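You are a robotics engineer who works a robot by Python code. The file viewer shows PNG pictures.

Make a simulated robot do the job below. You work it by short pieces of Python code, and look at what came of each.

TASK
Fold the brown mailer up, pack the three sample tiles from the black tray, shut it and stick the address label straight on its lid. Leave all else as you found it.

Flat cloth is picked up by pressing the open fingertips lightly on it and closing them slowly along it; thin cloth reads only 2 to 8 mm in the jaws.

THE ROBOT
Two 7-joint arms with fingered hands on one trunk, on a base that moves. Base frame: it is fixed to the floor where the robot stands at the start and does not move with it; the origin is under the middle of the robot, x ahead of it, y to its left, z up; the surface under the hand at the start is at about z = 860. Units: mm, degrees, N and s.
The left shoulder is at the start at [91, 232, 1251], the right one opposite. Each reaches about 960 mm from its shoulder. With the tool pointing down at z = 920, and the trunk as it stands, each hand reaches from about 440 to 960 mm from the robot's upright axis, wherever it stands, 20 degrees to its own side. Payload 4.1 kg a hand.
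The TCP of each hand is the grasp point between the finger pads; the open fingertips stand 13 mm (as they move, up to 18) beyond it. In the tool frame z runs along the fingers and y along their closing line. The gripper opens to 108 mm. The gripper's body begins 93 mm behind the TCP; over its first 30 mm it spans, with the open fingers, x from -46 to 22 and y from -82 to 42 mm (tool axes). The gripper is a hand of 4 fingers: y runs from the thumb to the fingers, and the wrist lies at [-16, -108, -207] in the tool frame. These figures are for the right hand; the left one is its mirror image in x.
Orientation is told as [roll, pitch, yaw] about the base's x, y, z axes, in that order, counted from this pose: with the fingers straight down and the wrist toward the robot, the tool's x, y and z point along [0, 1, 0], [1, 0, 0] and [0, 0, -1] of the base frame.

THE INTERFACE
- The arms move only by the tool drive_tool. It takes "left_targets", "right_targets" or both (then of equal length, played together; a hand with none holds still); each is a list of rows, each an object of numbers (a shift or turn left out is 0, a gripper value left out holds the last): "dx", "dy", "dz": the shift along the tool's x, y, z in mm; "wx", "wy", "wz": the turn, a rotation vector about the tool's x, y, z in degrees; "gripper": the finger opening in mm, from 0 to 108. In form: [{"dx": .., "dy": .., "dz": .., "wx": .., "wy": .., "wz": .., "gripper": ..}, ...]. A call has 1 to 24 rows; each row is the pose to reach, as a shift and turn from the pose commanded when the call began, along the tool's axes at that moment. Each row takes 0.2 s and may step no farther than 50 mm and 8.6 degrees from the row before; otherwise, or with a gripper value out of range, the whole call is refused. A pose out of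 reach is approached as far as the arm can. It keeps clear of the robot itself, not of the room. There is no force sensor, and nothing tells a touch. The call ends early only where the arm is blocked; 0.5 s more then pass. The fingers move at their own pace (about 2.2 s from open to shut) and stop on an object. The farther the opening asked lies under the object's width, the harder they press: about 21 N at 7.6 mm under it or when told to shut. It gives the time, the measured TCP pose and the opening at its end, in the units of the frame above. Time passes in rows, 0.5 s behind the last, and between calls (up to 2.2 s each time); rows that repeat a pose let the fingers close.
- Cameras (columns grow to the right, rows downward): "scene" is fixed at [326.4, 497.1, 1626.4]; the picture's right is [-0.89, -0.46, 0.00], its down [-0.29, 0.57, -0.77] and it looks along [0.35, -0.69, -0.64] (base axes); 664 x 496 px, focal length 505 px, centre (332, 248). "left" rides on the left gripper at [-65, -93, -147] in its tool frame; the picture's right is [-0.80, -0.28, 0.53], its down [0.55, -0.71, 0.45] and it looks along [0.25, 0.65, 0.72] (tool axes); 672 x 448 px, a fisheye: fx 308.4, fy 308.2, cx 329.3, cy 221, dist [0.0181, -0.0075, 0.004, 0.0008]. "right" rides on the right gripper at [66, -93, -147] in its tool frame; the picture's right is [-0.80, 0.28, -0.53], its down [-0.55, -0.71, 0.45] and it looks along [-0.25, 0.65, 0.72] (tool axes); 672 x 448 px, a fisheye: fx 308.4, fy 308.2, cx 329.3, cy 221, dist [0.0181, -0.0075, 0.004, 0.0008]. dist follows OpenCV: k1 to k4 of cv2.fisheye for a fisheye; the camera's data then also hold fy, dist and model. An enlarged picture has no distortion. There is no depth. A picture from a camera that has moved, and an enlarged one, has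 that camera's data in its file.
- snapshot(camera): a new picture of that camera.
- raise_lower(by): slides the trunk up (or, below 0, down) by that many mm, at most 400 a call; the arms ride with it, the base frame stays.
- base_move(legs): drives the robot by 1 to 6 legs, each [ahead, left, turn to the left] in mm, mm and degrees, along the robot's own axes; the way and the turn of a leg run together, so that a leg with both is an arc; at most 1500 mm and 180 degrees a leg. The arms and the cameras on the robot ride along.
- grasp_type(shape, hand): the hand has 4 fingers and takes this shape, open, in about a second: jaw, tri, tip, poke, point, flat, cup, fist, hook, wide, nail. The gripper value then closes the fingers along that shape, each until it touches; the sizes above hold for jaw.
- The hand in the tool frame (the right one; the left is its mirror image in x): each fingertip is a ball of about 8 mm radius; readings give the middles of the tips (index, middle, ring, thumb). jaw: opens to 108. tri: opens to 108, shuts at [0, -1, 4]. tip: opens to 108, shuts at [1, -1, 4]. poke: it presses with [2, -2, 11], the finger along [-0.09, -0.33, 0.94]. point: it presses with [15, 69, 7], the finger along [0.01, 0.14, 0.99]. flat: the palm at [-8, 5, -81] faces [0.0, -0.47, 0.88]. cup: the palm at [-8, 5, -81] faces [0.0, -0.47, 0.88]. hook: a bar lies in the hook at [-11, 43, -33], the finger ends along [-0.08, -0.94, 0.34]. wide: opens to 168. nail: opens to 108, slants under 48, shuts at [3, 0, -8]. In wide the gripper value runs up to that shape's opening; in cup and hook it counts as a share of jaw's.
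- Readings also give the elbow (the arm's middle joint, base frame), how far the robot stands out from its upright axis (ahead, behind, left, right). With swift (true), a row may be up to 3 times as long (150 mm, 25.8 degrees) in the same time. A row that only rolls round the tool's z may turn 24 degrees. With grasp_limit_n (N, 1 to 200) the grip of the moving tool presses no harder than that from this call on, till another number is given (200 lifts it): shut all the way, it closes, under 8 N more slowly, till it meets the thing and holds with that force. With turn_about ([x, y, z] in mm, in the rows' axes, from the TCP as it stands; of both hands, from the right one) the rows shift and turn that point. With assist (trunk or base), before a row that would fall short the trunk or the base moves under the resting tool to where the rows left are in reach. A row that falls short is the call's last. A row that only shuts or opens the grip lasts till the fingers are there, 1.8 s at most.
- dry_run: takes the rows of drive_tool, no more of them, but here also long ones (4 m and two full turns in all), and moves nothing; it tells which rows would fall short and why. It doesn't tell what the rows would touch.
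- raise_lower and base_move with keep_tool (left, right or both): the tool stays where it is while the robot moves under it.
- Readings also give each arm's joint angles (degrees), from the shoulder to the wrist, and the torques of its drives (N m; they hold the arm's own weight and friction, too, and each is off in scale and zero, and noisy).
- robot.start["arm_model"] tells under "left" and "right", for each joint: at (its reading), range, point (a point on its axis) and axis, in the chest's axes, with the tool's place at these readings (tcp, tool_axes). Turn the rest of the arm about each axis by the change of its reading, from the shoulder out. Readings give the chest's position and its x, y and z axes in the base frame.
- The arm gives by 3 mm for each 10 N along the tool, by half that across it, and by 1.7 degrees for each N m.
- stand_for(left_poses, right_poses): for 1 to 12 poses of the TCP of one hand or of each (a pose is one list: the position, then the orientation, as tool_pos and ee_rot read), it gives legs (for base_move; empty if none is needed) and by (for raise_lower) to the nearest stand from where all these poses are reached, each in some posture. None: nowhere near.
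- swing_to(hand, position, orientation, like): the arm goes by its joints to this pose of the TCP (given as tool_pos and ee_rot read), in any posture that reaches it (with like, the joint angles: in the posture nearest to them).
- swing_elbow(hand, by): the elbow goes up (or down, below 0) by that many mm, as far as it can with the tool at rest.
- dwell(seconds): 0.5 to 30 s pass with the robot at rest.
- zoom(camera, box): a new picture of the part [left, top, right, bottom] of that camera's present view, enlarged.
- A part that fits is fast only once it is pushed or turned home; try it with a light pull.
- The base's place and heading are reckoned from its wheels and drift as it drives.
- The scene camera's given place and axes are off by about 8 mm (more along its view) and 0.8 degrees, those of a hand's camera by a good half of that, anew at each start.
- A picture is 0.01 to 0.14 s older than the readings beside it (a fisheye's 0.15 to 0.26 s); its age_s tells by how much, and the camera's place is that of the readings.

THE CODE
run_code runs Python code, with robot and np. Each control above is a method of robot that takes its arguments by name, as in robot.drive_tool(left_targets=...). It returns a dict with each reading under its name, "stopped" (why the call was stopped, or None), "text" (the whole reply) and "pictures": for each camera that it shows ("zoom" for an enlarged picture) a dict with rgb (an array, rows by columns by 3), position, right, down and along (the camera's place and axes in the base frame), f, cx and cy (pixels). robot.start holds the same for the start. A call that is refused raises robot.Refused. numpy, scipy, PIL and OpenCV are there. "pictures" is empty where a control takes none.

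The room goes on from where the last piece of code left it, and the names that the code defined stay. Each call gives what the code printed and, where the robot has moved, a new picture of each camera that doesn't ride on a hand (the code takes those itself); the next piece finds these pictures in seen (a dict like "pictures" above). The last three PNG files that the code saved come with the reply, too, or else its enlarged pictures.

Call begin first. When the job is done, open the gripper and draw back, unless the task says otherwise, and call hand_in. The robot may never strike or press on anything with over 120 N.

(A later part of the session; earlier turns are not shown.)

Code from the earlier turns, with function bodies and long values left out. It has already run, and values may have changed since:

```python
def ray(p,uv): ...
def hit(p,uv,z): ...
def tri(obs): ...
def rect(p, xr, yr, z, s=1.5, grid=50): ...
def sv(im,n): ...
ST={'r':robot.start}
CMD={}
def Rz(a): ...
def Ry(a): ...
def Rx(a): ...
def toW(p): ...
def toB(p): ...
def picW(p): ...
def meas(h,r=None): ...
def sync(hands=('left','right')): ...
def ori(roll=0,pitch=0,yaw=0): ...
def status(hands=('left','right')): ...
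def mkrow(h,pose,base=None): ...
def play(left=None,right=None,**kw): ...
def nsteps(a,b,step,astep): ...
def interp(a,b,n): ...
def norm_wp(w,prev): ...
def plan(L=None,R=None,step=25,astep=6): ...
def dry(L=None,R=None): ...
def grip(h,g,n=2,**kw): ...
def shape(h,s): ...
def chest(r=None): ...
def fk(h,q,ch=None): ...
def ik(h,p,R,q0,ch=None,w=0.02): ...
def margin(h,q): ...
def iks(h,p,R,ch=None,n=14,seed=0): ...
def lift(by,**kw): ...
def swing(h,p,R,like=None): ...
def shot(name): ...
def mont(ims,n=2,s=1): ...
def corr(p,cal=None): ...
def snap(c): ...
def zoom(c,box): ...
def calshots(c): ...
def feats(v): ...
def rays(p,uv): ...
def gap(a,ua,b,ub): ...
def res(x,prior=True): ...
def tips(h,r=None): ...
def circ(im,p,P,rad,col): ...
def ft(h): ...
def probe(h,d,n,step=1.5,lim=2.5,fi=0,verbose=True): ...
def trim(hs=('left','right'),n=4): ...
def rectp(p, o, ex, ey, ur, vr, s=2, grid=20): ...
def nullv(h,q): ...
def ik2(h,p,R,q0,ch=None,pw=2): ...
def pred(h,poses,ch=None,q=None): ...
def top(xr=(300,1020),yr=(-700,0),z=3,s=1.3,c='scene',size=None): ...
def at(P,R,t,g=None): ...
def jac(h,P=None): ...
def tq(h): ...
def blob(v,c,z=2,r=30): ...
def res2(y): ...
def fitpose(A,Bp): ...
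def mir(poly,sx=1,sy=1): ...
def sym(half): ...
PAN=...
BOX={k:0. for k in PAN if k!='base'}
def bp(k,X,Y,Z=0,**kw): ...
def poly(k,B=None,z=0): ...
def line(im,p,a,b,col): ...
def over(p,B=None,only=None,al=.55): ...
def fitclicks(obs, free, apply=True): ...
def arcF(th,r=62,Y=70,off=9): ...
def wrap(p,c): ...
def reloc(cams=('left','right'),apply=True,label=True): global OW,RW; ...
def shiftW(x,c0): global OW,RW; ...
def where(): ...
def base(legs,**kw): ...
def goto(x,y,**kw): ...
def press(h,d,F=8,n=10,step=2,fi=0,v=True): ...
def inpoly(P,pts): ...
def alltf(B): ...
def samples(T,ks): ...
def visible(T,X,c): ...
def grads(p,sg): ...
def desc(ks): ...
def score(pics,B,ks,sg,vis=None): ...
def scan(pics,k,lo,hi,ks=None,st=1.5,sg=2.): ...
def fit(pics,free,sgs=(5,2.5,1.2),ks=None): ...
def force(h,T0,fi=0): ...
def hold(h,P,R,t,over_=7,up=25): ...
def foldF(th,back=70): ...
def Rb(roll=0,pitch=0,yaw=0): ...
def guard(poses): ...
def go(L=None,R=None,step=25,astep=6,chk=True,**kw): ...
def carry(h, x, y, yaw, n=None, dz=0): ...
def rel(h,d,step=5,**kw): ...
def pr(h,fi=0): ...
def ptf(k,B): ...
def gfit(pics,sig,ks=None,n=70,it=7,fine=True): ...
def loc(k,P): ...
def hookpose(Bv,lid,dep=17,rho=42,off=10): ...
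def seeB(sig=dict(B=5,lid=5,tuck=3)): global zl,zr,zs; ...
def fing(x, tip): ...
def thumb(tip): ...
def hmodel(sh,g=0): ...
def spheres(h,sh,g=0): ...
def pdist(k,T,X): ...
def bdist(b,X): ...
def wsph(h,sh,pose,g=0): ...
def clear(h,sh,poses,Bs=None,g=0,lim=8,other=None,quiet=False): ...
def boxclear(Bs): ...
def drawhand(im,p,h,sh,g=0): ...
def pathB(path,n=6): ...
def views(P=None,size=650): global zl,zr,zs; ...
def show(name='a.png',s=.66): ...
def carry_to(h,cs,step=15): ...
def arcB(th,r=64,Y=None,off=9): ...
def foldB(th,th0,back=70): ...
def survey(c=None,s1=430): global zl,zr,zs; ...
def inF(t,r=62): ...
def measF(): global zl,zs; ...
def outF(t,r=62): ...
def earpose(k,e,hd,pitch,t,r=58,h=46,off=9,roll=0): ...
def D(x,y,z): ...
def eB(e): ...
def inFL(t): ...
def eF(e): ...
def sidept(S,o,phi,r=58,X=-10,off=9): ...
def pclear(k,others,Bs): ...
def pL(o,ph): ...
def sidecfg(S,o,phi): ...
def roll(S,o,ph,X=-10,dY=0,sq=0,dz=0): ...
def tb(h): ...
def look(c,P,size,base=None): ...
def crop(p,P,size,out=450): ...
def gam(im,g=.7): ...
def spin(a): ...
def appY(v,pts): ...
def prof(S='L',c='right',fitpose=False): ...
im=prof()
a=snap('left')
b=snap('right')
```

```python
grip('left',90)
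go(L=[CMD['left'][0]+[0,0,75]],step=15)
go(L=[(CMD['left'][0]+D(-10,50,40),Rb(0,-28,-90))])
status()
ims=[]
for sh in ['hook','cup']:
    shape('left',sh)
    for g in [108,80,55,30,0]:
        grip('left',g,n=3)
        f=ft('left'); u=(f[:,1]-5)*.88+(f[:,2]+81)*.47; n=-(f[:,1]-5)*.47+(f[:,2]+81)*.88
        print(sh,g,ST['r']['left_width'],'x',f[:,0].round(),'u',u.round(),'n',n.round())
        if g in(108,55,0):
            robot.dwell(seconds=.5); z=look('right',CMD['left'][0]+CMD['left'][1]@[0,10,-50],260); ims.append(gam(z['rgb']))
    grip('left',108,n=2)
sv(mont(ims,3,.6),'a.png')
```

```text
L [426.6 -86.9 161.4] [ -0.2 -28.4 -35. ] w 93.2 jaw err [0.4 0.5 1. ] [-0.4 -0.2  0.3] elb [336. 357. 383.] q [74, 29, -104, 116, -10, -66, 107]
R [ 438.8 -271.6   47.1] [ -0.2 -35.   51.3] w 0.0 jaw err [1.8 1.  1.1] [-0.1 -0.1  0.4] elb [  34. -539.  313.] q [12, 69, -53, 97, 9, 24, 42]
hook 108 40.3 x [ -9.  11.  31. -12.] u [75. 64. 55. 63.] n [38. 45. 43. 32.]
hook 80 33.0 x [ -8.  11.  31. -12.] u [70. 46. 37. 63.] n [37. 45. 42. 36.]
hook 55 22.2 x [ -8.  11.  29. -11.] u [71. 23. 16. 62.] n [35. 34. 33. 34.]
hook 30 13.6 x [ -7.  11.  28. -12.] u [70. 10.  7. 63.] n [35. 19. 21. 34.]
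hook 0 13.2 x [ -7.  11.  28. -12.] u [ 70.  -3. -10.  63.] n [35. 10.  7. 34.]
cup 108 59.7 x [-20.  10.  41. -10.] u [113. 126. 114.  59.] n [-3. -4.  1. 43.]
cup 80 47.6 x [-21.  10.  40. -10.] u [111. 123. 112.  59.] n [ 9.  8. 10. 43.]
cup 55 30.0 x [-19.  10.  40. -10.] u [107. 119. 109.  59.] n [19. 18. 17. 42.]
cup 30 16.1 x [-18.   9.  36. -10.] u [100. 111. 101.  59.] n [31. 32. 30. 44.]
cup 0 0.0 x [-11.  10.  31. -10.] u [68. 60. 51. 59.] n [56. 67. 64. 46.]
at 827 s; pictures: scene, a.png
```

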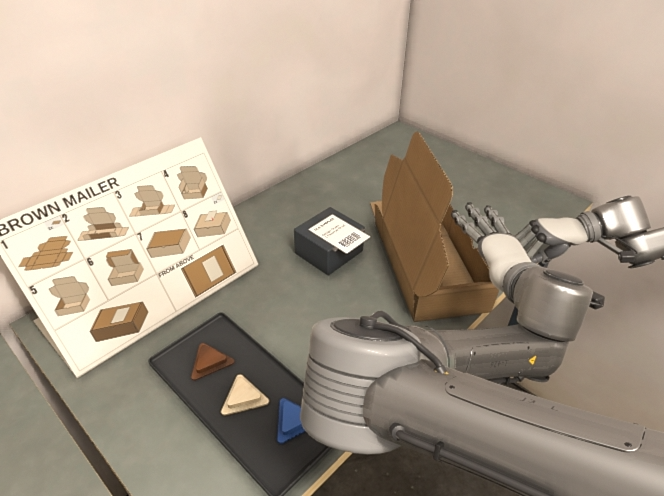

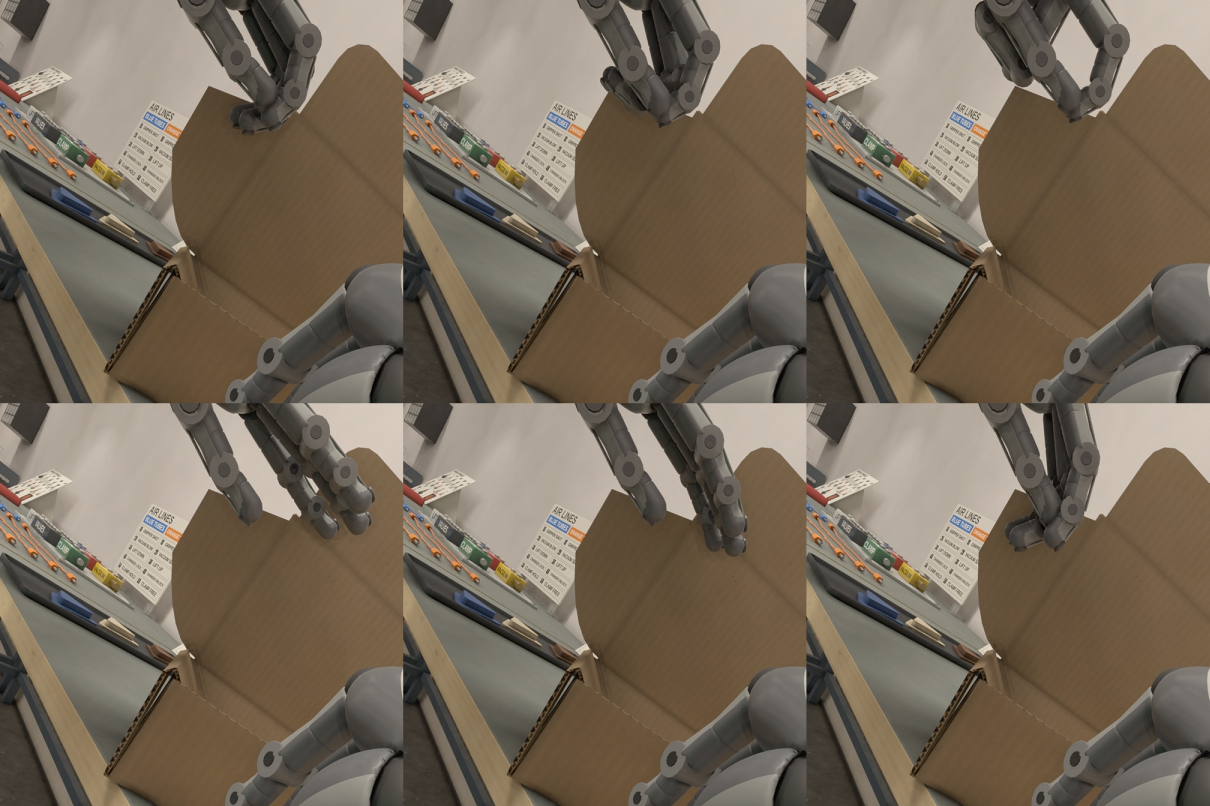

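```python
shape('left','jaw'); grip('left',0,n=3)
print(ft('left'),ft('right'))
BOX.update(oL=84,sL=50,iL=100)
pics=survey(bp('base',0,60,40),380)
gfit(pics,dict(x=3,y=3,yaw=1.5,oL=2,sL=5,B=2,F=2,lid=3))
print({k:round(v,1) for k,v in BOX.items()})
show()
tF=(0,8,4)
pl=at(bp('base',15,120,92),Rb(0,-8,-90),tF,0)
Bv=[dict(oL=90,sL=61,iL=119)]
clear('left','jaw',[pl],Bv,lim=20)
oth=wsph('left','jaw',pl,0)
for hd,pit,ro in [(0,-10,-20),(0,-10,20),(20,-15,0),(30,-20,0),(20,-15,15),(20,-15,-15)]:
    prr=at(bp('base',-40,110,28),Rb(ro,pit,hd),(9,8,4),0)
    print(hd,pit,ro); clear('right','jaw',[prr],Bv,lim=12,other=oth); pred('right',[prr])
pred('left',[pl])
```

```text
[[-9.2  4.2  4.7]
 [ 8.7  0.6  2.4]
 [27.3  3.8 -0.1]
 [-2.1 -2.7  2.2]] [[ 13.2   4.8   6. ]
 [-11.6  -3.6  -0.1]
 [-26.2   5.1  -0.5]
 [  3.6   4.4  -0.7]]
fit {'x': 576.2, 'y': -169.2, 'yaw': 54.4, 'oL': 96.2, 'sL': 102.3, 'B': 84.3, 'F': 87.5, 'lid': 17.2} 917
{'F': 87.5, 'B': 84.3, 'lid': 17.2, 'tuck': 1.2, 'eFL': 94.6, 'eBL': 99.7, 'oL': 96.2, 'sL': 102.3, 'iL': 100, 'dL': -0.3, 'eFR': 0.0, 'eBR': 0.0, 'oR': 0.0, 'sR': 0.0, 'iR': 0.0, 'dR': 0.0, 'x': 576.2, 'y': -169.2, 'yaw': 54.4, 'z': 1.0, 'tilt': 0}
l jaw dL/palm -3@0; lid/palm -1@0; iL/i3 0@0; iL/m3 0@0; sL/m3 0@0; sL/i3 0@0; oL/m3 4@0; oL/i3 4@0; iL/r3 4@0; sL/r3 4@0; oL/t3 5@0; sL/t3 5@0; iL/t3 7@0; oL/r3 7@0; lid/r1 10@0; eBL/r3 11@0; eBL/m3 11@0; dL/wrist 12@0; dL/r1 12@0; iL/m2 18@0; iL/i2 18@0; iL/r2 18@0; sL/m2 18@0; sL/i2 18@0; sL/r2 18@0; eBL/i3 18@0
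0 -10 -20
r jaw F/t1 -11@0; oL/i2 -10@0; oL/i1 -10@0; iL/i2 -10@0; eFL/t1 -10@0; eFL/i2 -9@0; F/t2 -9@0; oL/t1 -7@0; eFL/t2 -7@0; sL/i1 -7@0; eFL/i3 -6@0; iL/t2 -6@0; iL/i1 -5@0; iL/i3 -5@0; iL/t1 -5@0; sL/t1 -5@0; oL/t2 -5@0; eFL/i1 -4@0; sL/t2 -2@0; sL/i2 -2@0; oL/i3 -0@0; iL/m1 1@0; sL/m1 1@0; eFL/m2 2@0; eFL/m1 2@0; iL/m2 3@0; other/m1 3@0; iL/t3 4@0; sL/m2 4@0; eFL/t3 5@0; F/t3 6@0; oL/m1 6@0; other/r1 7@0; oL/m2 8@0; other/palm 8@0; oL/t3 9@0; other/i1 10@0; eFL/m3 12@0
r [ 464. -149.   34.] [-20. -10.  54.] e 0.0 q [26, 56, -61, 115, 12, -36, 25] m 29 elb [ 115. -483.  266.] wr [ 336. -232.  212.]
0 -10 20
r jaw F/t1 -12@0; F/t2 -10@0; eFL/i3 1@0; iL/i3 2@0; eFL/i2 5@0; iL/i2 6@0; F/t3 7@0; oL/i3 7@0; base/r3 10@0; oL/i2 11@0; table/r3 12@0
r [ 467. -150.   28.] [ 20. -10.  54.] e 0.0 q [54, 60, -93, 81, -17, 29, 99] m 54 elb [ 214. -469.  371.] wr [ 456. -313.  196.]
20 -15 0
r jaw F/t1 -13@0; F/t2 -10@0; eFL/i1 -2@0; eFL/i2 -2@0; iL/i1 -1@0; iL/i2 -1@0; sL/i1 -1@0; eFL/i3 -1@0; iL/i3 0@0; sL/i2 2@0; oL/i1 4@0; oL/i2 4@0; oL/i3 5@0; other/m1 9@0; F/t3 10@0
r [ 470. -149.   31.] [  0. -15.  74.] e 0.0 q [51, 61, -87, 84, -24, 28, 79] m 60 elb [ 202. -476.  361.] wr [ 443. -305.  203.]
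30 -20 0
r jaw F/t1 -13@0; F/t2 -9@0; eFL/i2 -1@0; eFL/i3 -0@0; eFL/i1 -0@0; iL/i2 0@0; iL/i3 1@0; iL/i1 1@0; sL/i1 1@0; sL/i2 4@0; oL/i2 5@0; oL/i3 6@0; oL/i1 6@0
r [ 472. -147.   30.] [  0. -20.  84.] e 0.0 q [48, 57, -81, 75, -24, 43, 71] m 66 elb [ 204. -462.  335.] wr [ 471. -321.  187.]
20 -15 15
r jaw F/t1 -8@0; F/t2 -5@0; eFL/i3 2@0; iL/i3 3@0; eFL/i2 3@0; iL/i2 4@0; oL/i3 8@0; eFL/i1 8@0; oL/i2 9@0; iL/i1 10@0; sL/i1 11@0; other/i1 12@0; sL/i2 12@0
r [ 471. -148.   28.] [ 15. -15.  74.] e 0.0 q [52, 54, -86, 69, -24, 48, 87] m 61 elb [ 227. -445.  343.] wr [ 496. -316.  189.]
20 -15 -15
r jaw iL/i2 -10@0; eFL/i2 -10@0; iL/i1 -9@0; F/t2 -9@0; oL/i1 -9@0; eFL/i1 -8@0; sL/i1 -8@0; F/t1 -8@0; oL/i2 -7@0; eFL/i3 -5@0; iL/i3 -4@0; sL/i2 -2@0; oL/i3 1@0; iL/m1 4@0; sL/m1 4@0; eFL/m2 5@0; eFL/m1 5@0; iL/m2 6@0; sL/m2 7@0; F/t3 7@0; oL/m1 10@0; sL/t1 11@0; iL/t1 11@0; oL/m2 11@0; eFL/t1 12@0
r [ 468. -149.   33.] [-15. -15.  74.] e 0.0 q [48, 65, -89, 100, -3, 4, 47] m 44 elb [ 178. -496.  367.] wr [ 389. -290.  202.]
l [480. -82.  96.] [  0.  -8. -36.] e 0.0 q [49, 16, -67, 100, 17, -67, 52] m 39 elb [261. 323. 229.] wr [379.  10. 286.]
at 833 s; pictures: scene, a.png
```

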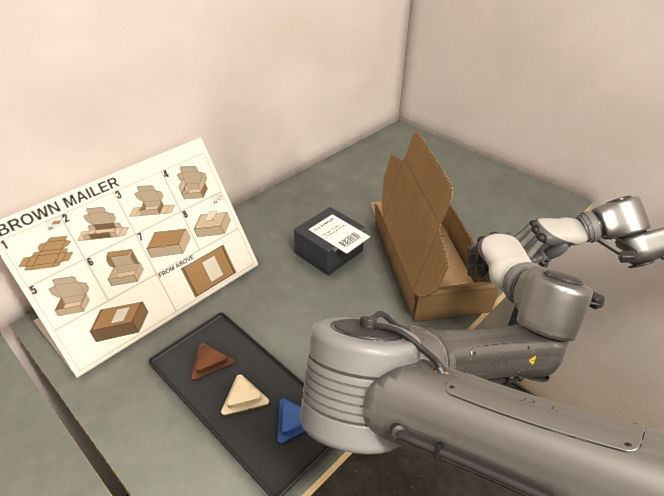

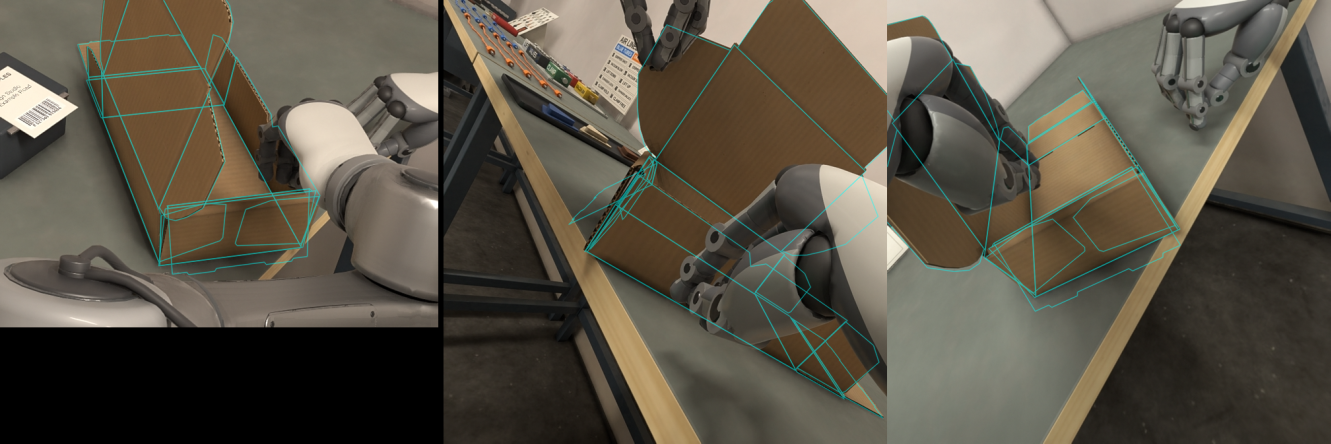

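```python
BOX.update(oL=88,sL=50,iL=100)
gfit(pics,dict(x=2,y=2,yaw=1,oL=1.5))
print({k:round(v,1) for k,v in BOX.items() if k in('x','y','yaw','oL')})
tF=(0,2,4)
pl=at(bp('base',-2,120,92),Rb(0,-4,-90),tF,0)
clear('left','jaw',[pl],Bv,lim=20)
oth=wsph('left','jaw',pl,0)
for X,hd,pit,ro in [(-10,0,0,25),(0,0,-10,25),(-10,20,-10,25),(0,30,-20,20),(-10,40,-25,15),(-10,20,0,25)]:
    prr=at(bp('base',X,110,28),Rb(ro,pit,hd),(13,5,6),0)
    print(X,hd,pit,ro); clear('right','jaw',[prr],Bv,lim=12,other=oth); pred('right',[prr])
pred('left',[pl])
sv(prof(),'a.png')
```

```text
fit {'x': 576.1, 'y': -169.2, 'yaw': 54.4, 'oL': 89.7} 1001
{'oL': 89.7, 'x': 576.1, 'y': -169.2, 'yaw': 54.4}
l jaw iL/m3 2@0; iL/i3 2@0; sL/m3 2@0; sL/i3 2@0; sL/t3 3@0; iL/t3 3@0; oL/t3 4@0; iL/r3 6@0; sL/r3 6@0; oL/m3 7@0; oL/i3 7@0; oL/r3 10@0; eBL/r3 13@0; dL/palm 13@0; lid/palm 15@0; eFL/i3 16@0; eBL/m3 16@0; iL/m2 20@0; iL/r2 20@0; iL/i2 20@0; sL/m2 20@0; sL/i2 20@0; sL/r2 20@0
-10 0 0 25
r jaw eFL/i3 3@0; other/i1 6@0; eBL/i2 6@0; eBL/i3 6@0; iL/i3 6@0; base/r3 7@0; other/i2 7@0; other/palm 9@0; eFL/i2 9@0; table/r3 9@0; base/m3 11@0; oL/i3 11@0; iL/i2 12@0
r [ 490. -126.   29.] [25.  0. 54.] e 0.0 q [62, 52, -99, 70, -24, 37, 117] m 48 elb [ 262. -422.  381.] wr [ 510. -273.  210.]
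0 0 -10 25
r jaw eBL/i3 -0@0; eBL/i2 2@0; other/i1 4@0; eFL/i3 5@0; other/i2 6@0; iL/i3 6@0; base/r3 7@0; other/palm 8@0; table/r3 9@0; oL/i3 11@0; base/m3 12@0; iL/i2 12@0
r [ 495. -118.   28.] [ 25. -10.  54.] e 0.0 q [56, 53, -94, 72, -15, 36, 102] m 53 elb [ 244. -432.  354.] wr [ 498. -289.  187.]
-10 20 -10 25
r jaw other/i1 -1@0; eFL/i3 2@0; other/i2 3@0; other/palm 4@0; eBL/i2 4@0; eBL/i3 4@0; iL/i3 6@0; eFL/i2 7@0; base/r3 7@0; eBL/i1 9@0; iL/i2 9@0; table/r3 9@0; oL/i3 11@0; base/m3 12@0
r [ 493. -122.   28.] [ 25. -10.  74.] e 0.0 q [58, 44, -92, 53, -22, 61, 95] m 51 elb [ 272. -384.  337.] wr [ 555. -282.  187.]
0 30 -20 20
r jaw other/i1 -5@0; eBL/i3 -2@0; eBL/i2 -2@0; other/i2 -1@0; other/palm 0@0; eFL/i3 5@0; iL/i3 5@0; eBL/i1 7@0; iL/i2 8@0; eBL/m3 10@0; eFL/i2 10@0; other/m1 10@0; oL/i3 10@0; eBL/t3 11@0; base/r3 11@0
r [ 500. -112.   28.] [ 20. -20.  84.] e 0.0 q [57, 40, -91, 44, -17, 71, 80] m 42 elb [ 277. -360.  316.] wr [ 570. -286.  169.]
-10 40 -25 15
r jaw other/i1 -7@0; other/palm -2@0; other/i2 -2@0; eFL/i3 1@0; eFL/i2 3@0; other/m1 5@0; iL/i3 5@0; eBL/i2 6@0; eBL/i3 7@0; iL/i2 7@0; eBL/m3 7@0; eBL/m2 9@0; oL/i3 10@0; other/m2 10@0; oL/i2 12@0; eBL/i1 12@0
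r [ 495. -118.   29.] [ 15. -25.  94.] e 0.0 q [57, 37, -92, 38, -16, 80, 69] m 35 elb [ 281. -344.  308.] wr [ 578. -293.  161.]
-10 20 0 25
r jaw other/i1 -5@0; other/palm -2@0; eBL/i2 1@0; eBL/i3 2@0; eFL/i3 2@0; other/i2 3@0; eBL/i1 5@0; iL/i3 6@0; eFL/i2 7@0; base/r3 7@0; iL/i2 8@0; table/r3 9@0; oL/i3 11@0; base/m3 11@0
r [ 493. -122.   29.] [25.  0. 74.] e 0.0 q [63, 44, -96, 54, -30, 60, 106] m 51 elb [ 288. -373.  359.] wr [ 563. -254.  210.]
l [ 476. -100.   97.] [  0.  -4. -36.] e 0.0 q [53, 14, -69, 97, 22, -70, 53] m 37 elb [275. 302. 245.] wr [385. -15. 296.]
at 833 s; pictures: scene, a.png
```

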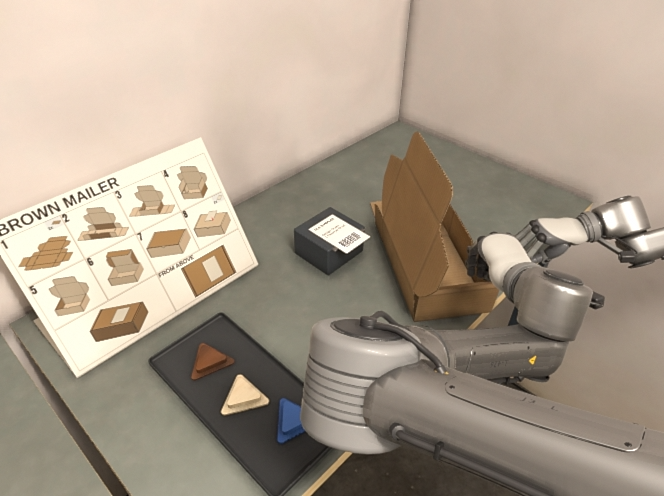

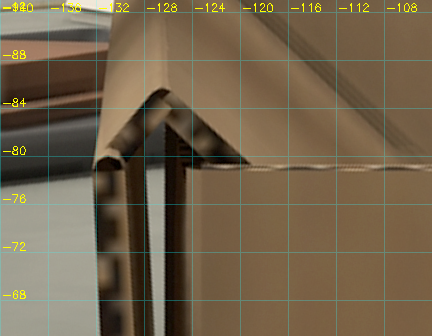

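```python
BOX.update(oL=86.5)
R_=Rb(0,-4,-90)
go(L=[at(bp('base',-2,125.5,125),R_,tF),at(bp('base',-2,125.5,97),R_,tF)],step=20)
tb('left'); T0=tq('left'); ims=[prof()]
rel('left',[0,0,-7],step=3); tb('left'); print(force('left',T0).round(1))
rel('left',D(0,-4,0),step=2); tb('left'); print(force('left',T0).round(1)); ims.append(prof())
for k in range(4):
    rel('left',[0,0,-3],step=2); tb('left'); print(ft('left').tolist(),force('left',T0).round(1)); ims.append(prof())
sv(mont(ims,3),'a.png')
```

```text
l tips in box [[-4.1, 121.2, 97.7], [8.7, 126.6, 99.6], [27.3, 123.5, 102.3], [-1.6, 130.7, 100.6]] w 0.0 e [1.5 1.4 1.1]
l tips in box [[-4.0, 120.5, 91.0], [10.2, 126.1, 93.0], [27.4, 122.8, 95.6], [-1.6, 130.0, 93.9]] w 0.0 e [2.2 1.1 1.4]
[ 0.5 -1.7  0.7]
l tips in box [[-7.7, 119.0, 90.9], [10.4, 123.9, 93.5], [27.5, 122.2, 95.7], [-1.5, 127.7, 94.4]] w 0.0 e [0.7 2.3 1.9]
[-1.3  1.7  2.2]
l tips in box [[-11.2, 118.0, 91.6], [8.2, 122.3, 92.8], [25.1, 122.0, 96.0], [-3.3, 127.6, 94.1]] w 0.0 e [1.  0.1 5.3]
[[-9.8, 4.7, 5.0], [9.6, 0.5, 3.4], [26.5, 0.9, 0.2], [-1.9, -4.7, 1.8]] [0.9 0.4 6.3]
l tips in box [[-11.3, 117.9, 91.5], [8.5, 121.4, 92.7], [25.3, 122.3, 96.4], [-3.7, 127.7, 93.6]] w 0.0 e [ 1.  -0.   8.2]
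[[-9.8, 4.7, 5.0], [10.0, 1.3, 3.5], [26.7, 0.6, -0.3], [-2.3, -4.9, 2.1]] [ 2.2 -0.3 10.2]
l tips in box [[-11.2, 118.4, 91.1], [8.3, 122.4, 92.0], [25.3, 122.8, 96.0], [-3.3, 127.5, 93.6]] w 0.0 e [ 0.6  0.3 10.8]
[[-9.8, 4.7, 5.0], [9.7, 0.7, 3.8], [26.7, 0.6, -0.3], [-1.9, -4.2, 1.8]] [ 0.3  2.5 17.4]
l tips in box [[-12.0, 117.1, 88.8], [8.6, 119.5, 89.5], [24.5, 121.5, 93.8], [-4.1, 126.2, 91.3]] w 0.0 e [ 1.2 -1.1 11.5]
[[-9.8, 4.7, 5.0], [10.8, 2.3, 4.1], [26.7, 0.6, -0.3], [-1.9, -4.2, 1.8]] [ 0.1  1.4 21.1]
at 844 s; pictures: scene, a.png
```

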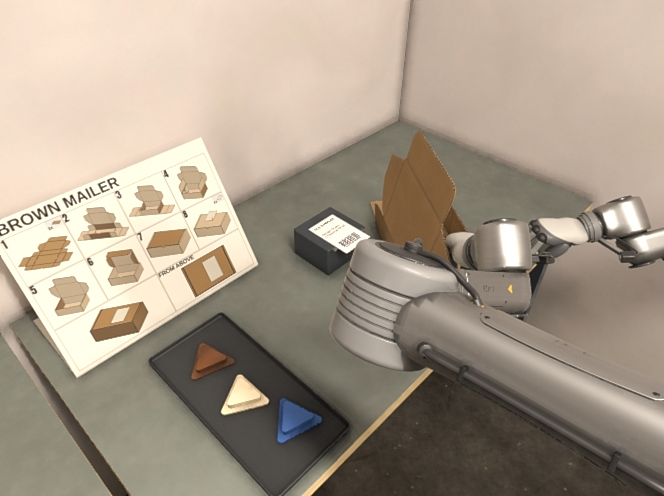

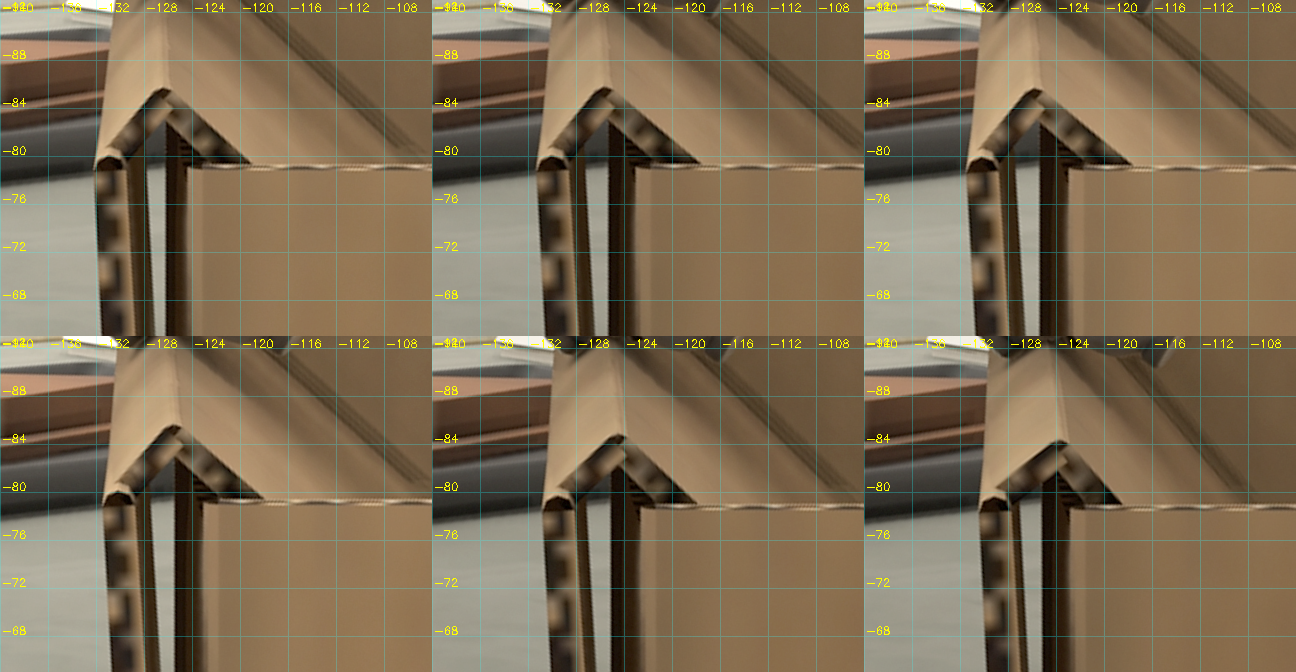

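```python
ims=[]
rel('left',D(0,-3,0),step=1.5); tb('left'); print(force('left',T0).round(1)); ims.append(prof())
for k in range(2):
    rel('left',[0,0,-3],step=2); tb('left'); print(ft('left').tolist(),force('left',T0).round(1)); ims.append(prof())
a=snap('left')
sv(mont(ims,3),'a.png'); sv(gam(a['rgb']),'b.png')
```

```text
l tips in box [[-10.9, 112.4, 88.2], [9.2, 115.5, 88.9], [25.1, 117.4, 93.2], [-3.4, 120.7, 90.8]] w 0.0 e [ 2.4 -1.2 11. ]
[-0.9  0.6 21.3]
l tips in box [[-10.8, 112.6, 87.8], [9.2, 115.7, 88.7], [25.1, 117.8, 92.9], [-3.4, 120.9, 90.5]] w 0.0 e [ 2.2 -1.1 13.7]
[[-9.2, 5.4, 5.2], [10.8, 2.3, 4.1], [26.7, 0.6, -0.3], [-1.8, -2.7, 1.9]] [ 0.8  0.6 24.7]
l tips in box [[-10.6, 112.3, 87.1], [10.6, 115.4, 86.8], [26.6, 119.3, 91.4], [-2.4, 121.1, 90.2]] w 0.0 e [ 1.8  1.1 15.3]
[[-10.5, 7.4, 4.8], [10.7, 4.2, 4.7], [26.7, 0.6, -0.3], [-2.3, -1.2, 0.9]] [-0.2  2.4 26.7]
at 848 s; pictures: scene, a.png, b.png
```

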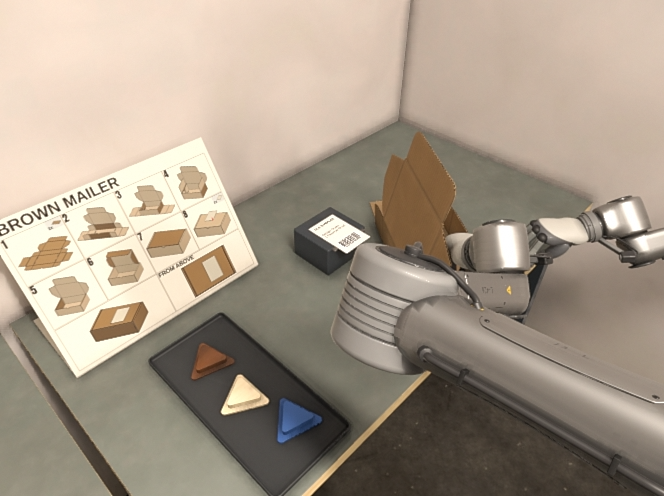

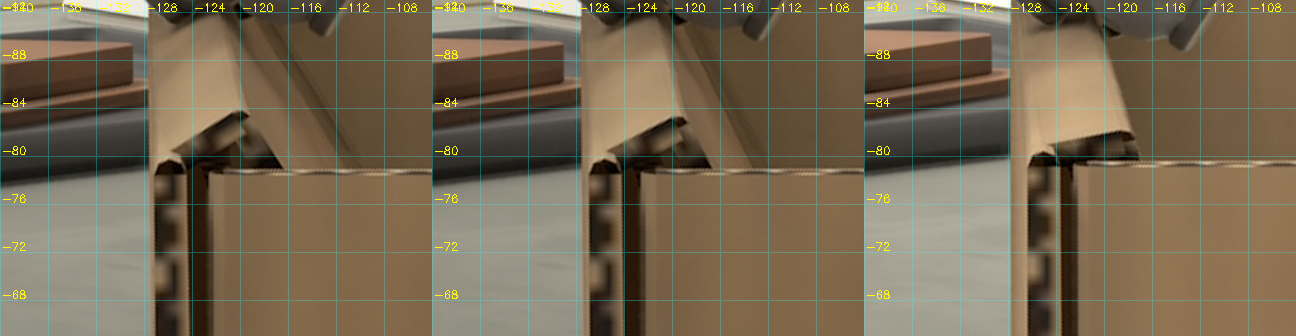

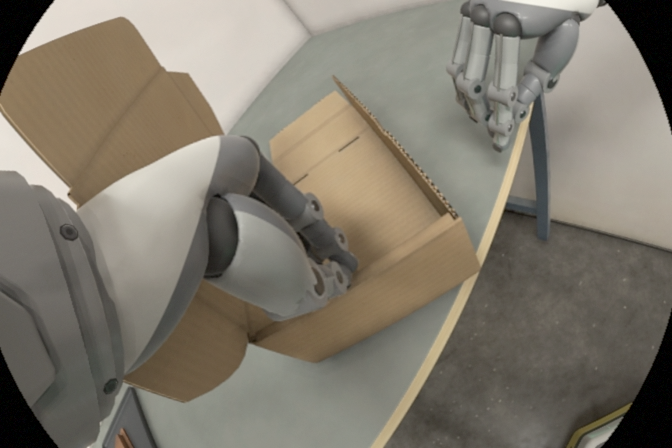

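```python
BOX.update(oL=90,sL=78,iL=97)
oth=wsph('left','jaw',meas('left'),0)
tI=(13,5,6)
RR=Rb(25,-8,0)
W_=[(CMD['right'][0]+[0,0,80],Rb(10,-25,0)),at(bp('base',-60,45,125),RR,tI),at(bp('base',-12,55,110),RR,tI),at(bp('base',-12,70,32),RR,tI)]
P_=plan(R=W_)['right']
clear('right','jaw',P_,lim=15,other=oth)
go(R=W_)
tb('right'); tb('left')
robot.dwell(seconds=.5); b=snap('right')
z=look('right',bp('base',-40,118,5),110,b)
sv(mont([gam(b['rgb']),gam(z['rgb'])]),'a.png')
```

```text
r jaw base/r3 11@15; table/r3 13@15
r tips in box [[-12.5, 67.9, 31.8], [-20.1, 42.8, 25.7], [-10.7, 29.4, 21.2], [-13.2, 56.4, 33.7]] w 0.0 e [ 1.7 -1.6 -0.2]
l tips in box [[-8.7, 112.3, 86.1], [7.8, 114.0, 85.5], [26.1, 119.0, 91.0], [-3.9, 120.0, 90.4]] w 0.0 e [ 1.6  0.5 14.9]
at 853 s; pictures: scene, a.png
```

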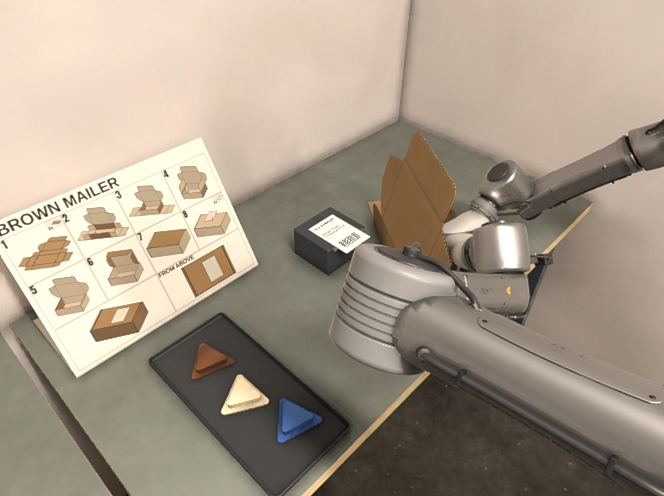

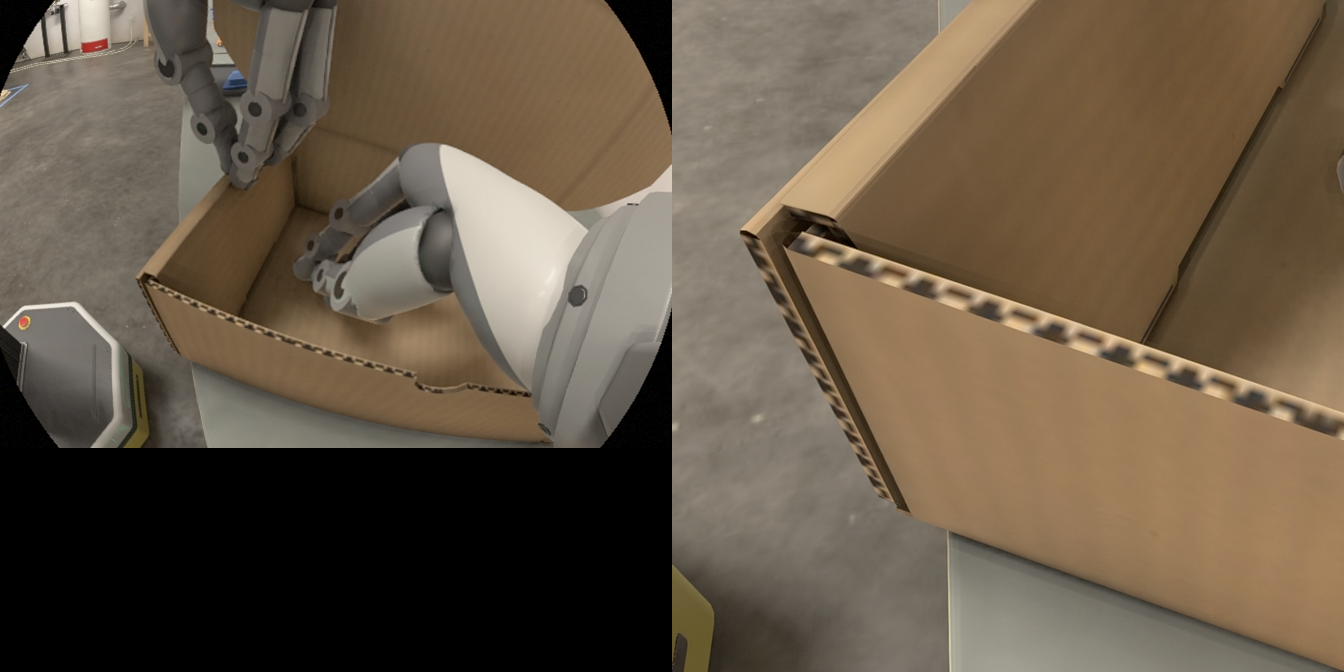

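```python
z1=look('right',bp('base',43,119,3),60,b); z2=look('right',bp('base',-30,119,3),45,b); z3=look('right',bp('base',-78,122,80),40,b)
sv(mont([gam(z1['rgb']),gam(z2['rgb']),gam(z3['rgb'])],3,.7),'a.png')
```

```text
at 853 s; pictures: a.png
```

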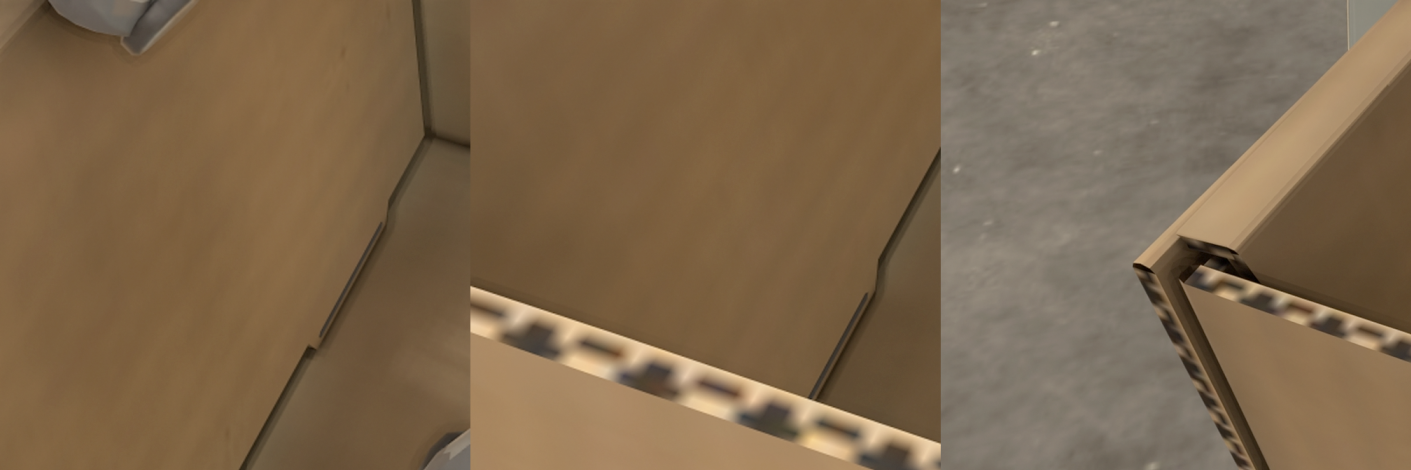

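```python
def tabs(S='L',c='right'):
    robot.dwell(seconds=.5); b=snap(c); sg=1 if S=='L' else -1
    return [gam(look(c,bp('base',43,119*sg,3),70,b)['rgb']),gam(look(c,bp('base',-70,122*sg,80),50,b)['rgb'])]
rel('left',[0,0,16],step=3); rel('left',[0,0,14],step=7); tb('left')
ims=tabs()
sv(mont(ims,2,.8),'a.png')
```

```text
l tips in box [[-11.5, 115.1, 103.9], [7.7, 119.8, 105.2], [25.7, 117.4, 108.8], [-3.1, 123.6, 106.4]] w 0.0 e [-0.7  0.9  2.5]
at 856 s; pictures: scene, a.png
```

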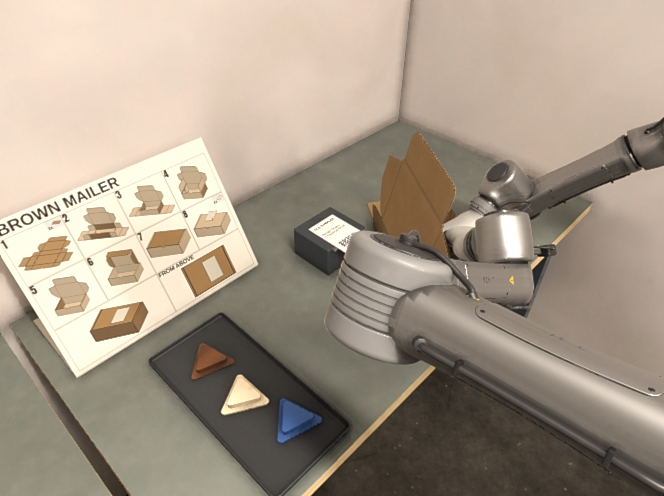

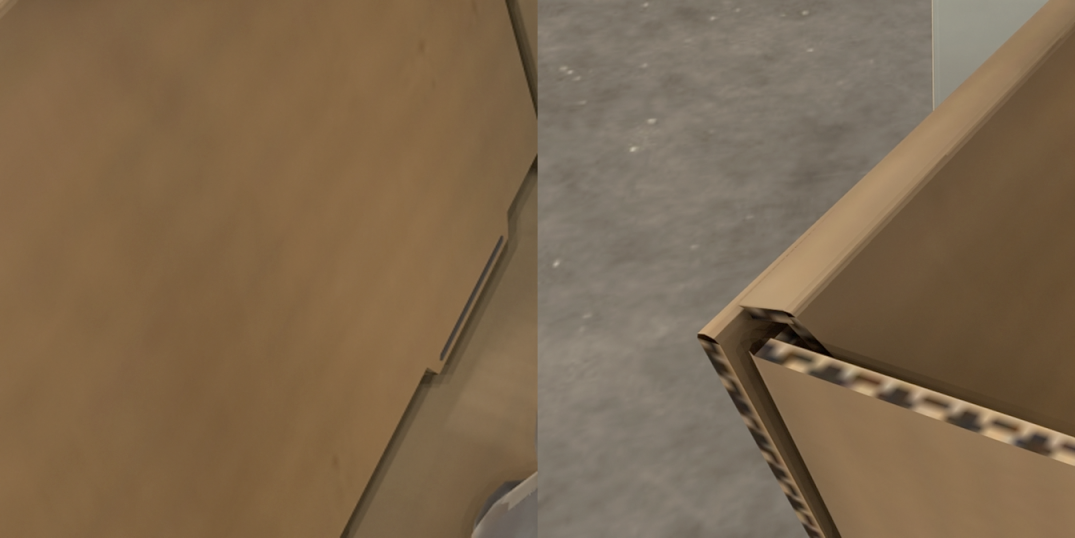

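```python
rel('left',D(0,2,-12),step=6); T0=tq('left'); tb('left')
go(R=[at(bp('base',-12,100,30),RR,tI)],step=10); tb('right')
ims=[]
for dz in [9,5,4,4,3]:
    rel('left',[0,0,-dz],step=2); tb('left'); print(ft('left').tolist(),force('left',T0).round(1))
    if dz<=4: ims+=tabs()
sv(mont(ims[0::2]+ims[1::2],3,.62),'a.png')
```

```text
l tips in box [[-15.6, 121.1, 91.6], [9.4, 127.4, 94.7], [25.8, 120.0, 95.4], [-4.5, 120.0, 95.7]] w 0.0 e [-1.2  1.3  1.1]
r tips in box [[-10.7, 98.6, 27.9], [-18.3, 73.5, 21.8], [-8.9, 60.1, 17.3], [-11.4, 87.1, 29.8]] w 0.0 e [ 2.2  0.3 -2.1]
l tips in box [[-9.8, 111.4, 82.5], [10.4, 127.9, 87.8], [27.1, 117.5, 87.9], [-4.4, 116.8, 88.8]] w 0.0 e [1.6 0.9 2.5]
[[-9.5, 10.2, 5.7], [10.7, -5.9, -0.8], [27.4, 4.5, -0.2], [-4.1, 5.2, -1.0]] [-0.2  0.1  3.7]
l tips in box [[-10.3, 111.1, 81.7], [10.8, 128.1, 87.6], [26.6, 117.1, 87.1], [-4.9, 116.6, 88.0]] w 0.0 e [1.6 0.3 6.7]
[[-9.5, 10.2, 5.7], [11.6, -6.4, -1.5], [27.4, 4.5, -0.2], [-4.1, 5.2, -1.0]] [ 2.7 -2.6  8.4]
l tips in box [[-10.4, 110.5, 79.0], [10.2, 130.7, 88.3], [26.5, 116.4, 84.6], [-4.8, 116.7, 85.1]] w 0.0 e [ 2.1 -0.1  8.1]
[[-9.5, 10.2, 5.7], [11.1, -9.4, -4.9], [27.4, 4.5, -0.2], [-3.9, 4.4, -0.8]] [ 2.8 -0.4 11.6]
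l tips in box [[-10.6, 110.2, 76.6], [9.4, 131.8, 87.9], [26.3, 116.2, 82.2], [-4.3, 117.4, 83.4]] w 0.0 e [ 2.1 -0.4  9.7]
[[-9.5, 10.2, 5.7], [10.5, -10.6, -7.1], [27.4, 4.5, -0.2], [-3.2, 3.5, -1.6]] [ 3.3 -2.6 14.5]
l tips in box [[-10.4, 111.1, 76.0], [10.6, 133.6, 87.5], [26.5, 117.0, 81.7], [-4.1, 118.2, 82.8]] w 0.0 e [ 1.6  0.3 12.1]
[[-9.5, 10.2, 5.7], [11.4, -11.6, -7.3], [27.4, 4.5, -0.2], [-3.2, 3.5, -1.6]] [ 1.2 -2.4 19.5]
at 867 s; pictures: scene, a.png
```

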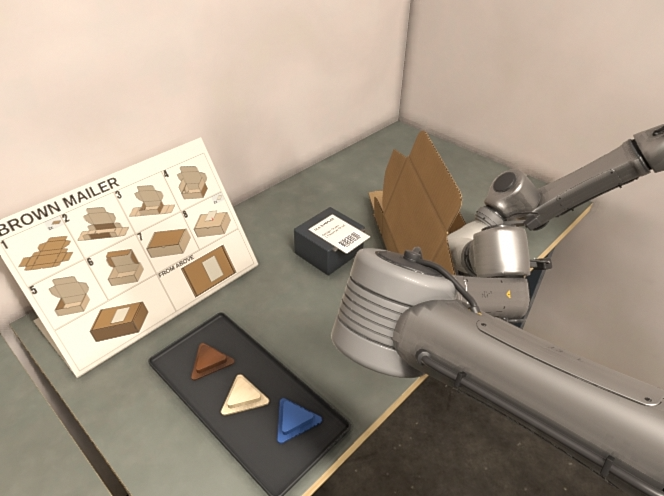

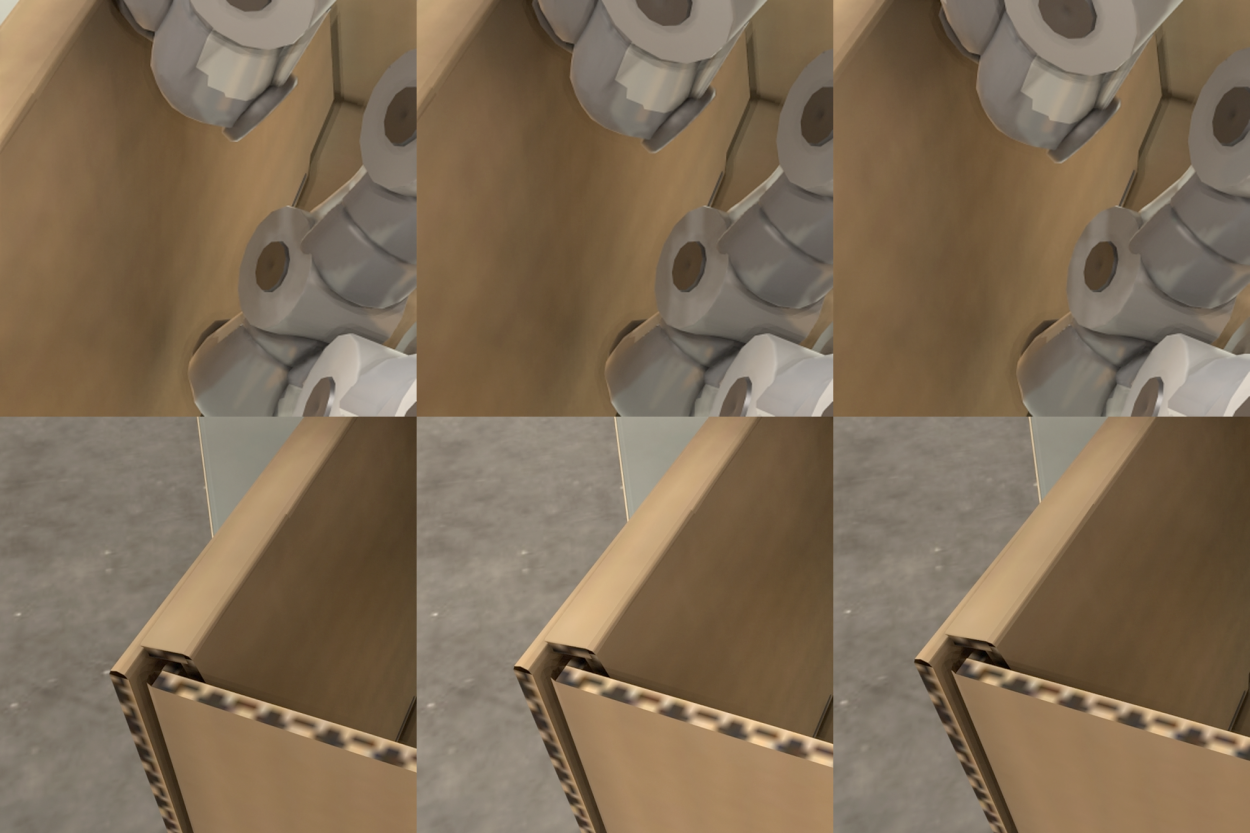

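```python
rel('left',[0,0,30],step=5); 
go(L=[CMD['left'][0]+D(-25,15,45)],R=[at(bp('base',-12,50,40),RR,tI)],step=15)
shape('left','fist'); print(ft('left'),ST['r']['left_width'])
ims=tabs()
b=snap('right'); z=look('right',CMD['left'][0]+CMD['left'][1]@[0,10,-40],160,b)
sv(mont(ims+[gam(b['rgb'])]+([gam(z['rgb'])] if z else []),2,.8),'a.png')
```

```text
[[ -8.9  17.9 -15.2]
 [ 10.8  -8.9 -54.8]
 [ 27.1 -11.8 -65.2]
 [ -9.3  23.9 -27.9]] 0.0
at 872 s; pictures: scene, a.png
```

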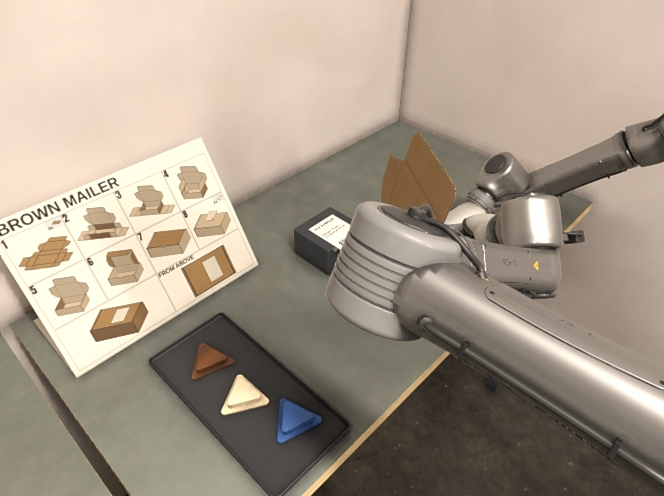

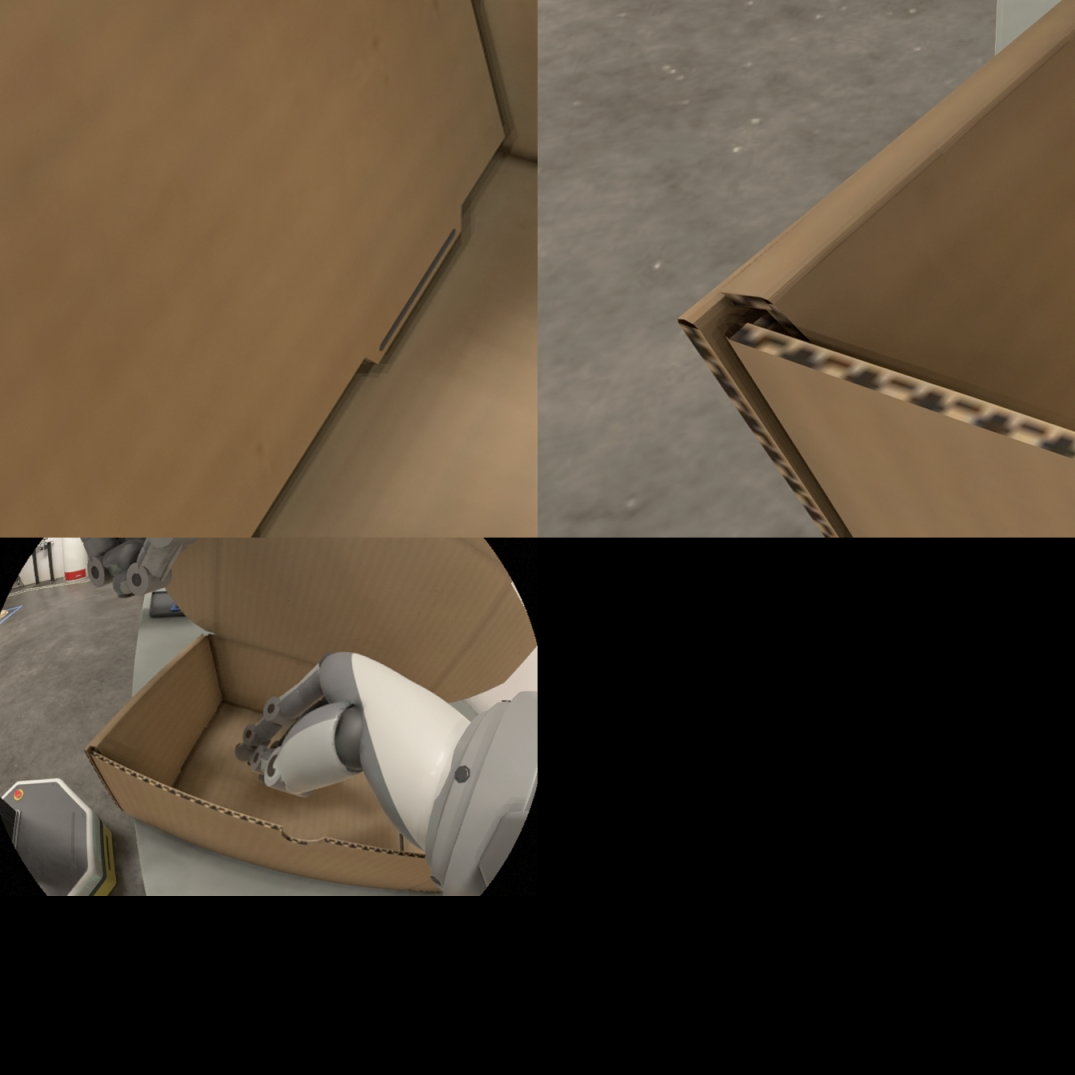

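```python
shape('left','jaw'); grip('left',30,n=3); print(ft('left'))
go(R=[CMD['right'][0]+[0,0,85],(bp('base',-160,52,130),Rb(0,-30,0)),(bp('base',-160,52,45),Rb(0,-35,0))])
pics=survey(bp('base',0,60,40),380)
BOX.update(oL=88,sL=72,iL=110)
gfit(pics,dict(x=3,y=3,yaw=1.5,oL=1.5,B=2,F=2,lid=3))
sv(prof(),'b.png'); show()
```

```text
[[ -7.9  22.5   5.1]
 [  9.9  22.5   4.4]
 [ 27.2  23.3  -0.6]
 [  0.6 -21.9   3. ]]
fit {'x': 574.6, 'y': -168.6, 'yaw': 55.7, 'oL': 90.8, 'B': 84.8, 'F': 89.5, 'lid': 17.1} 590
at 880 s; pictures: scene, b.png, a.png
```

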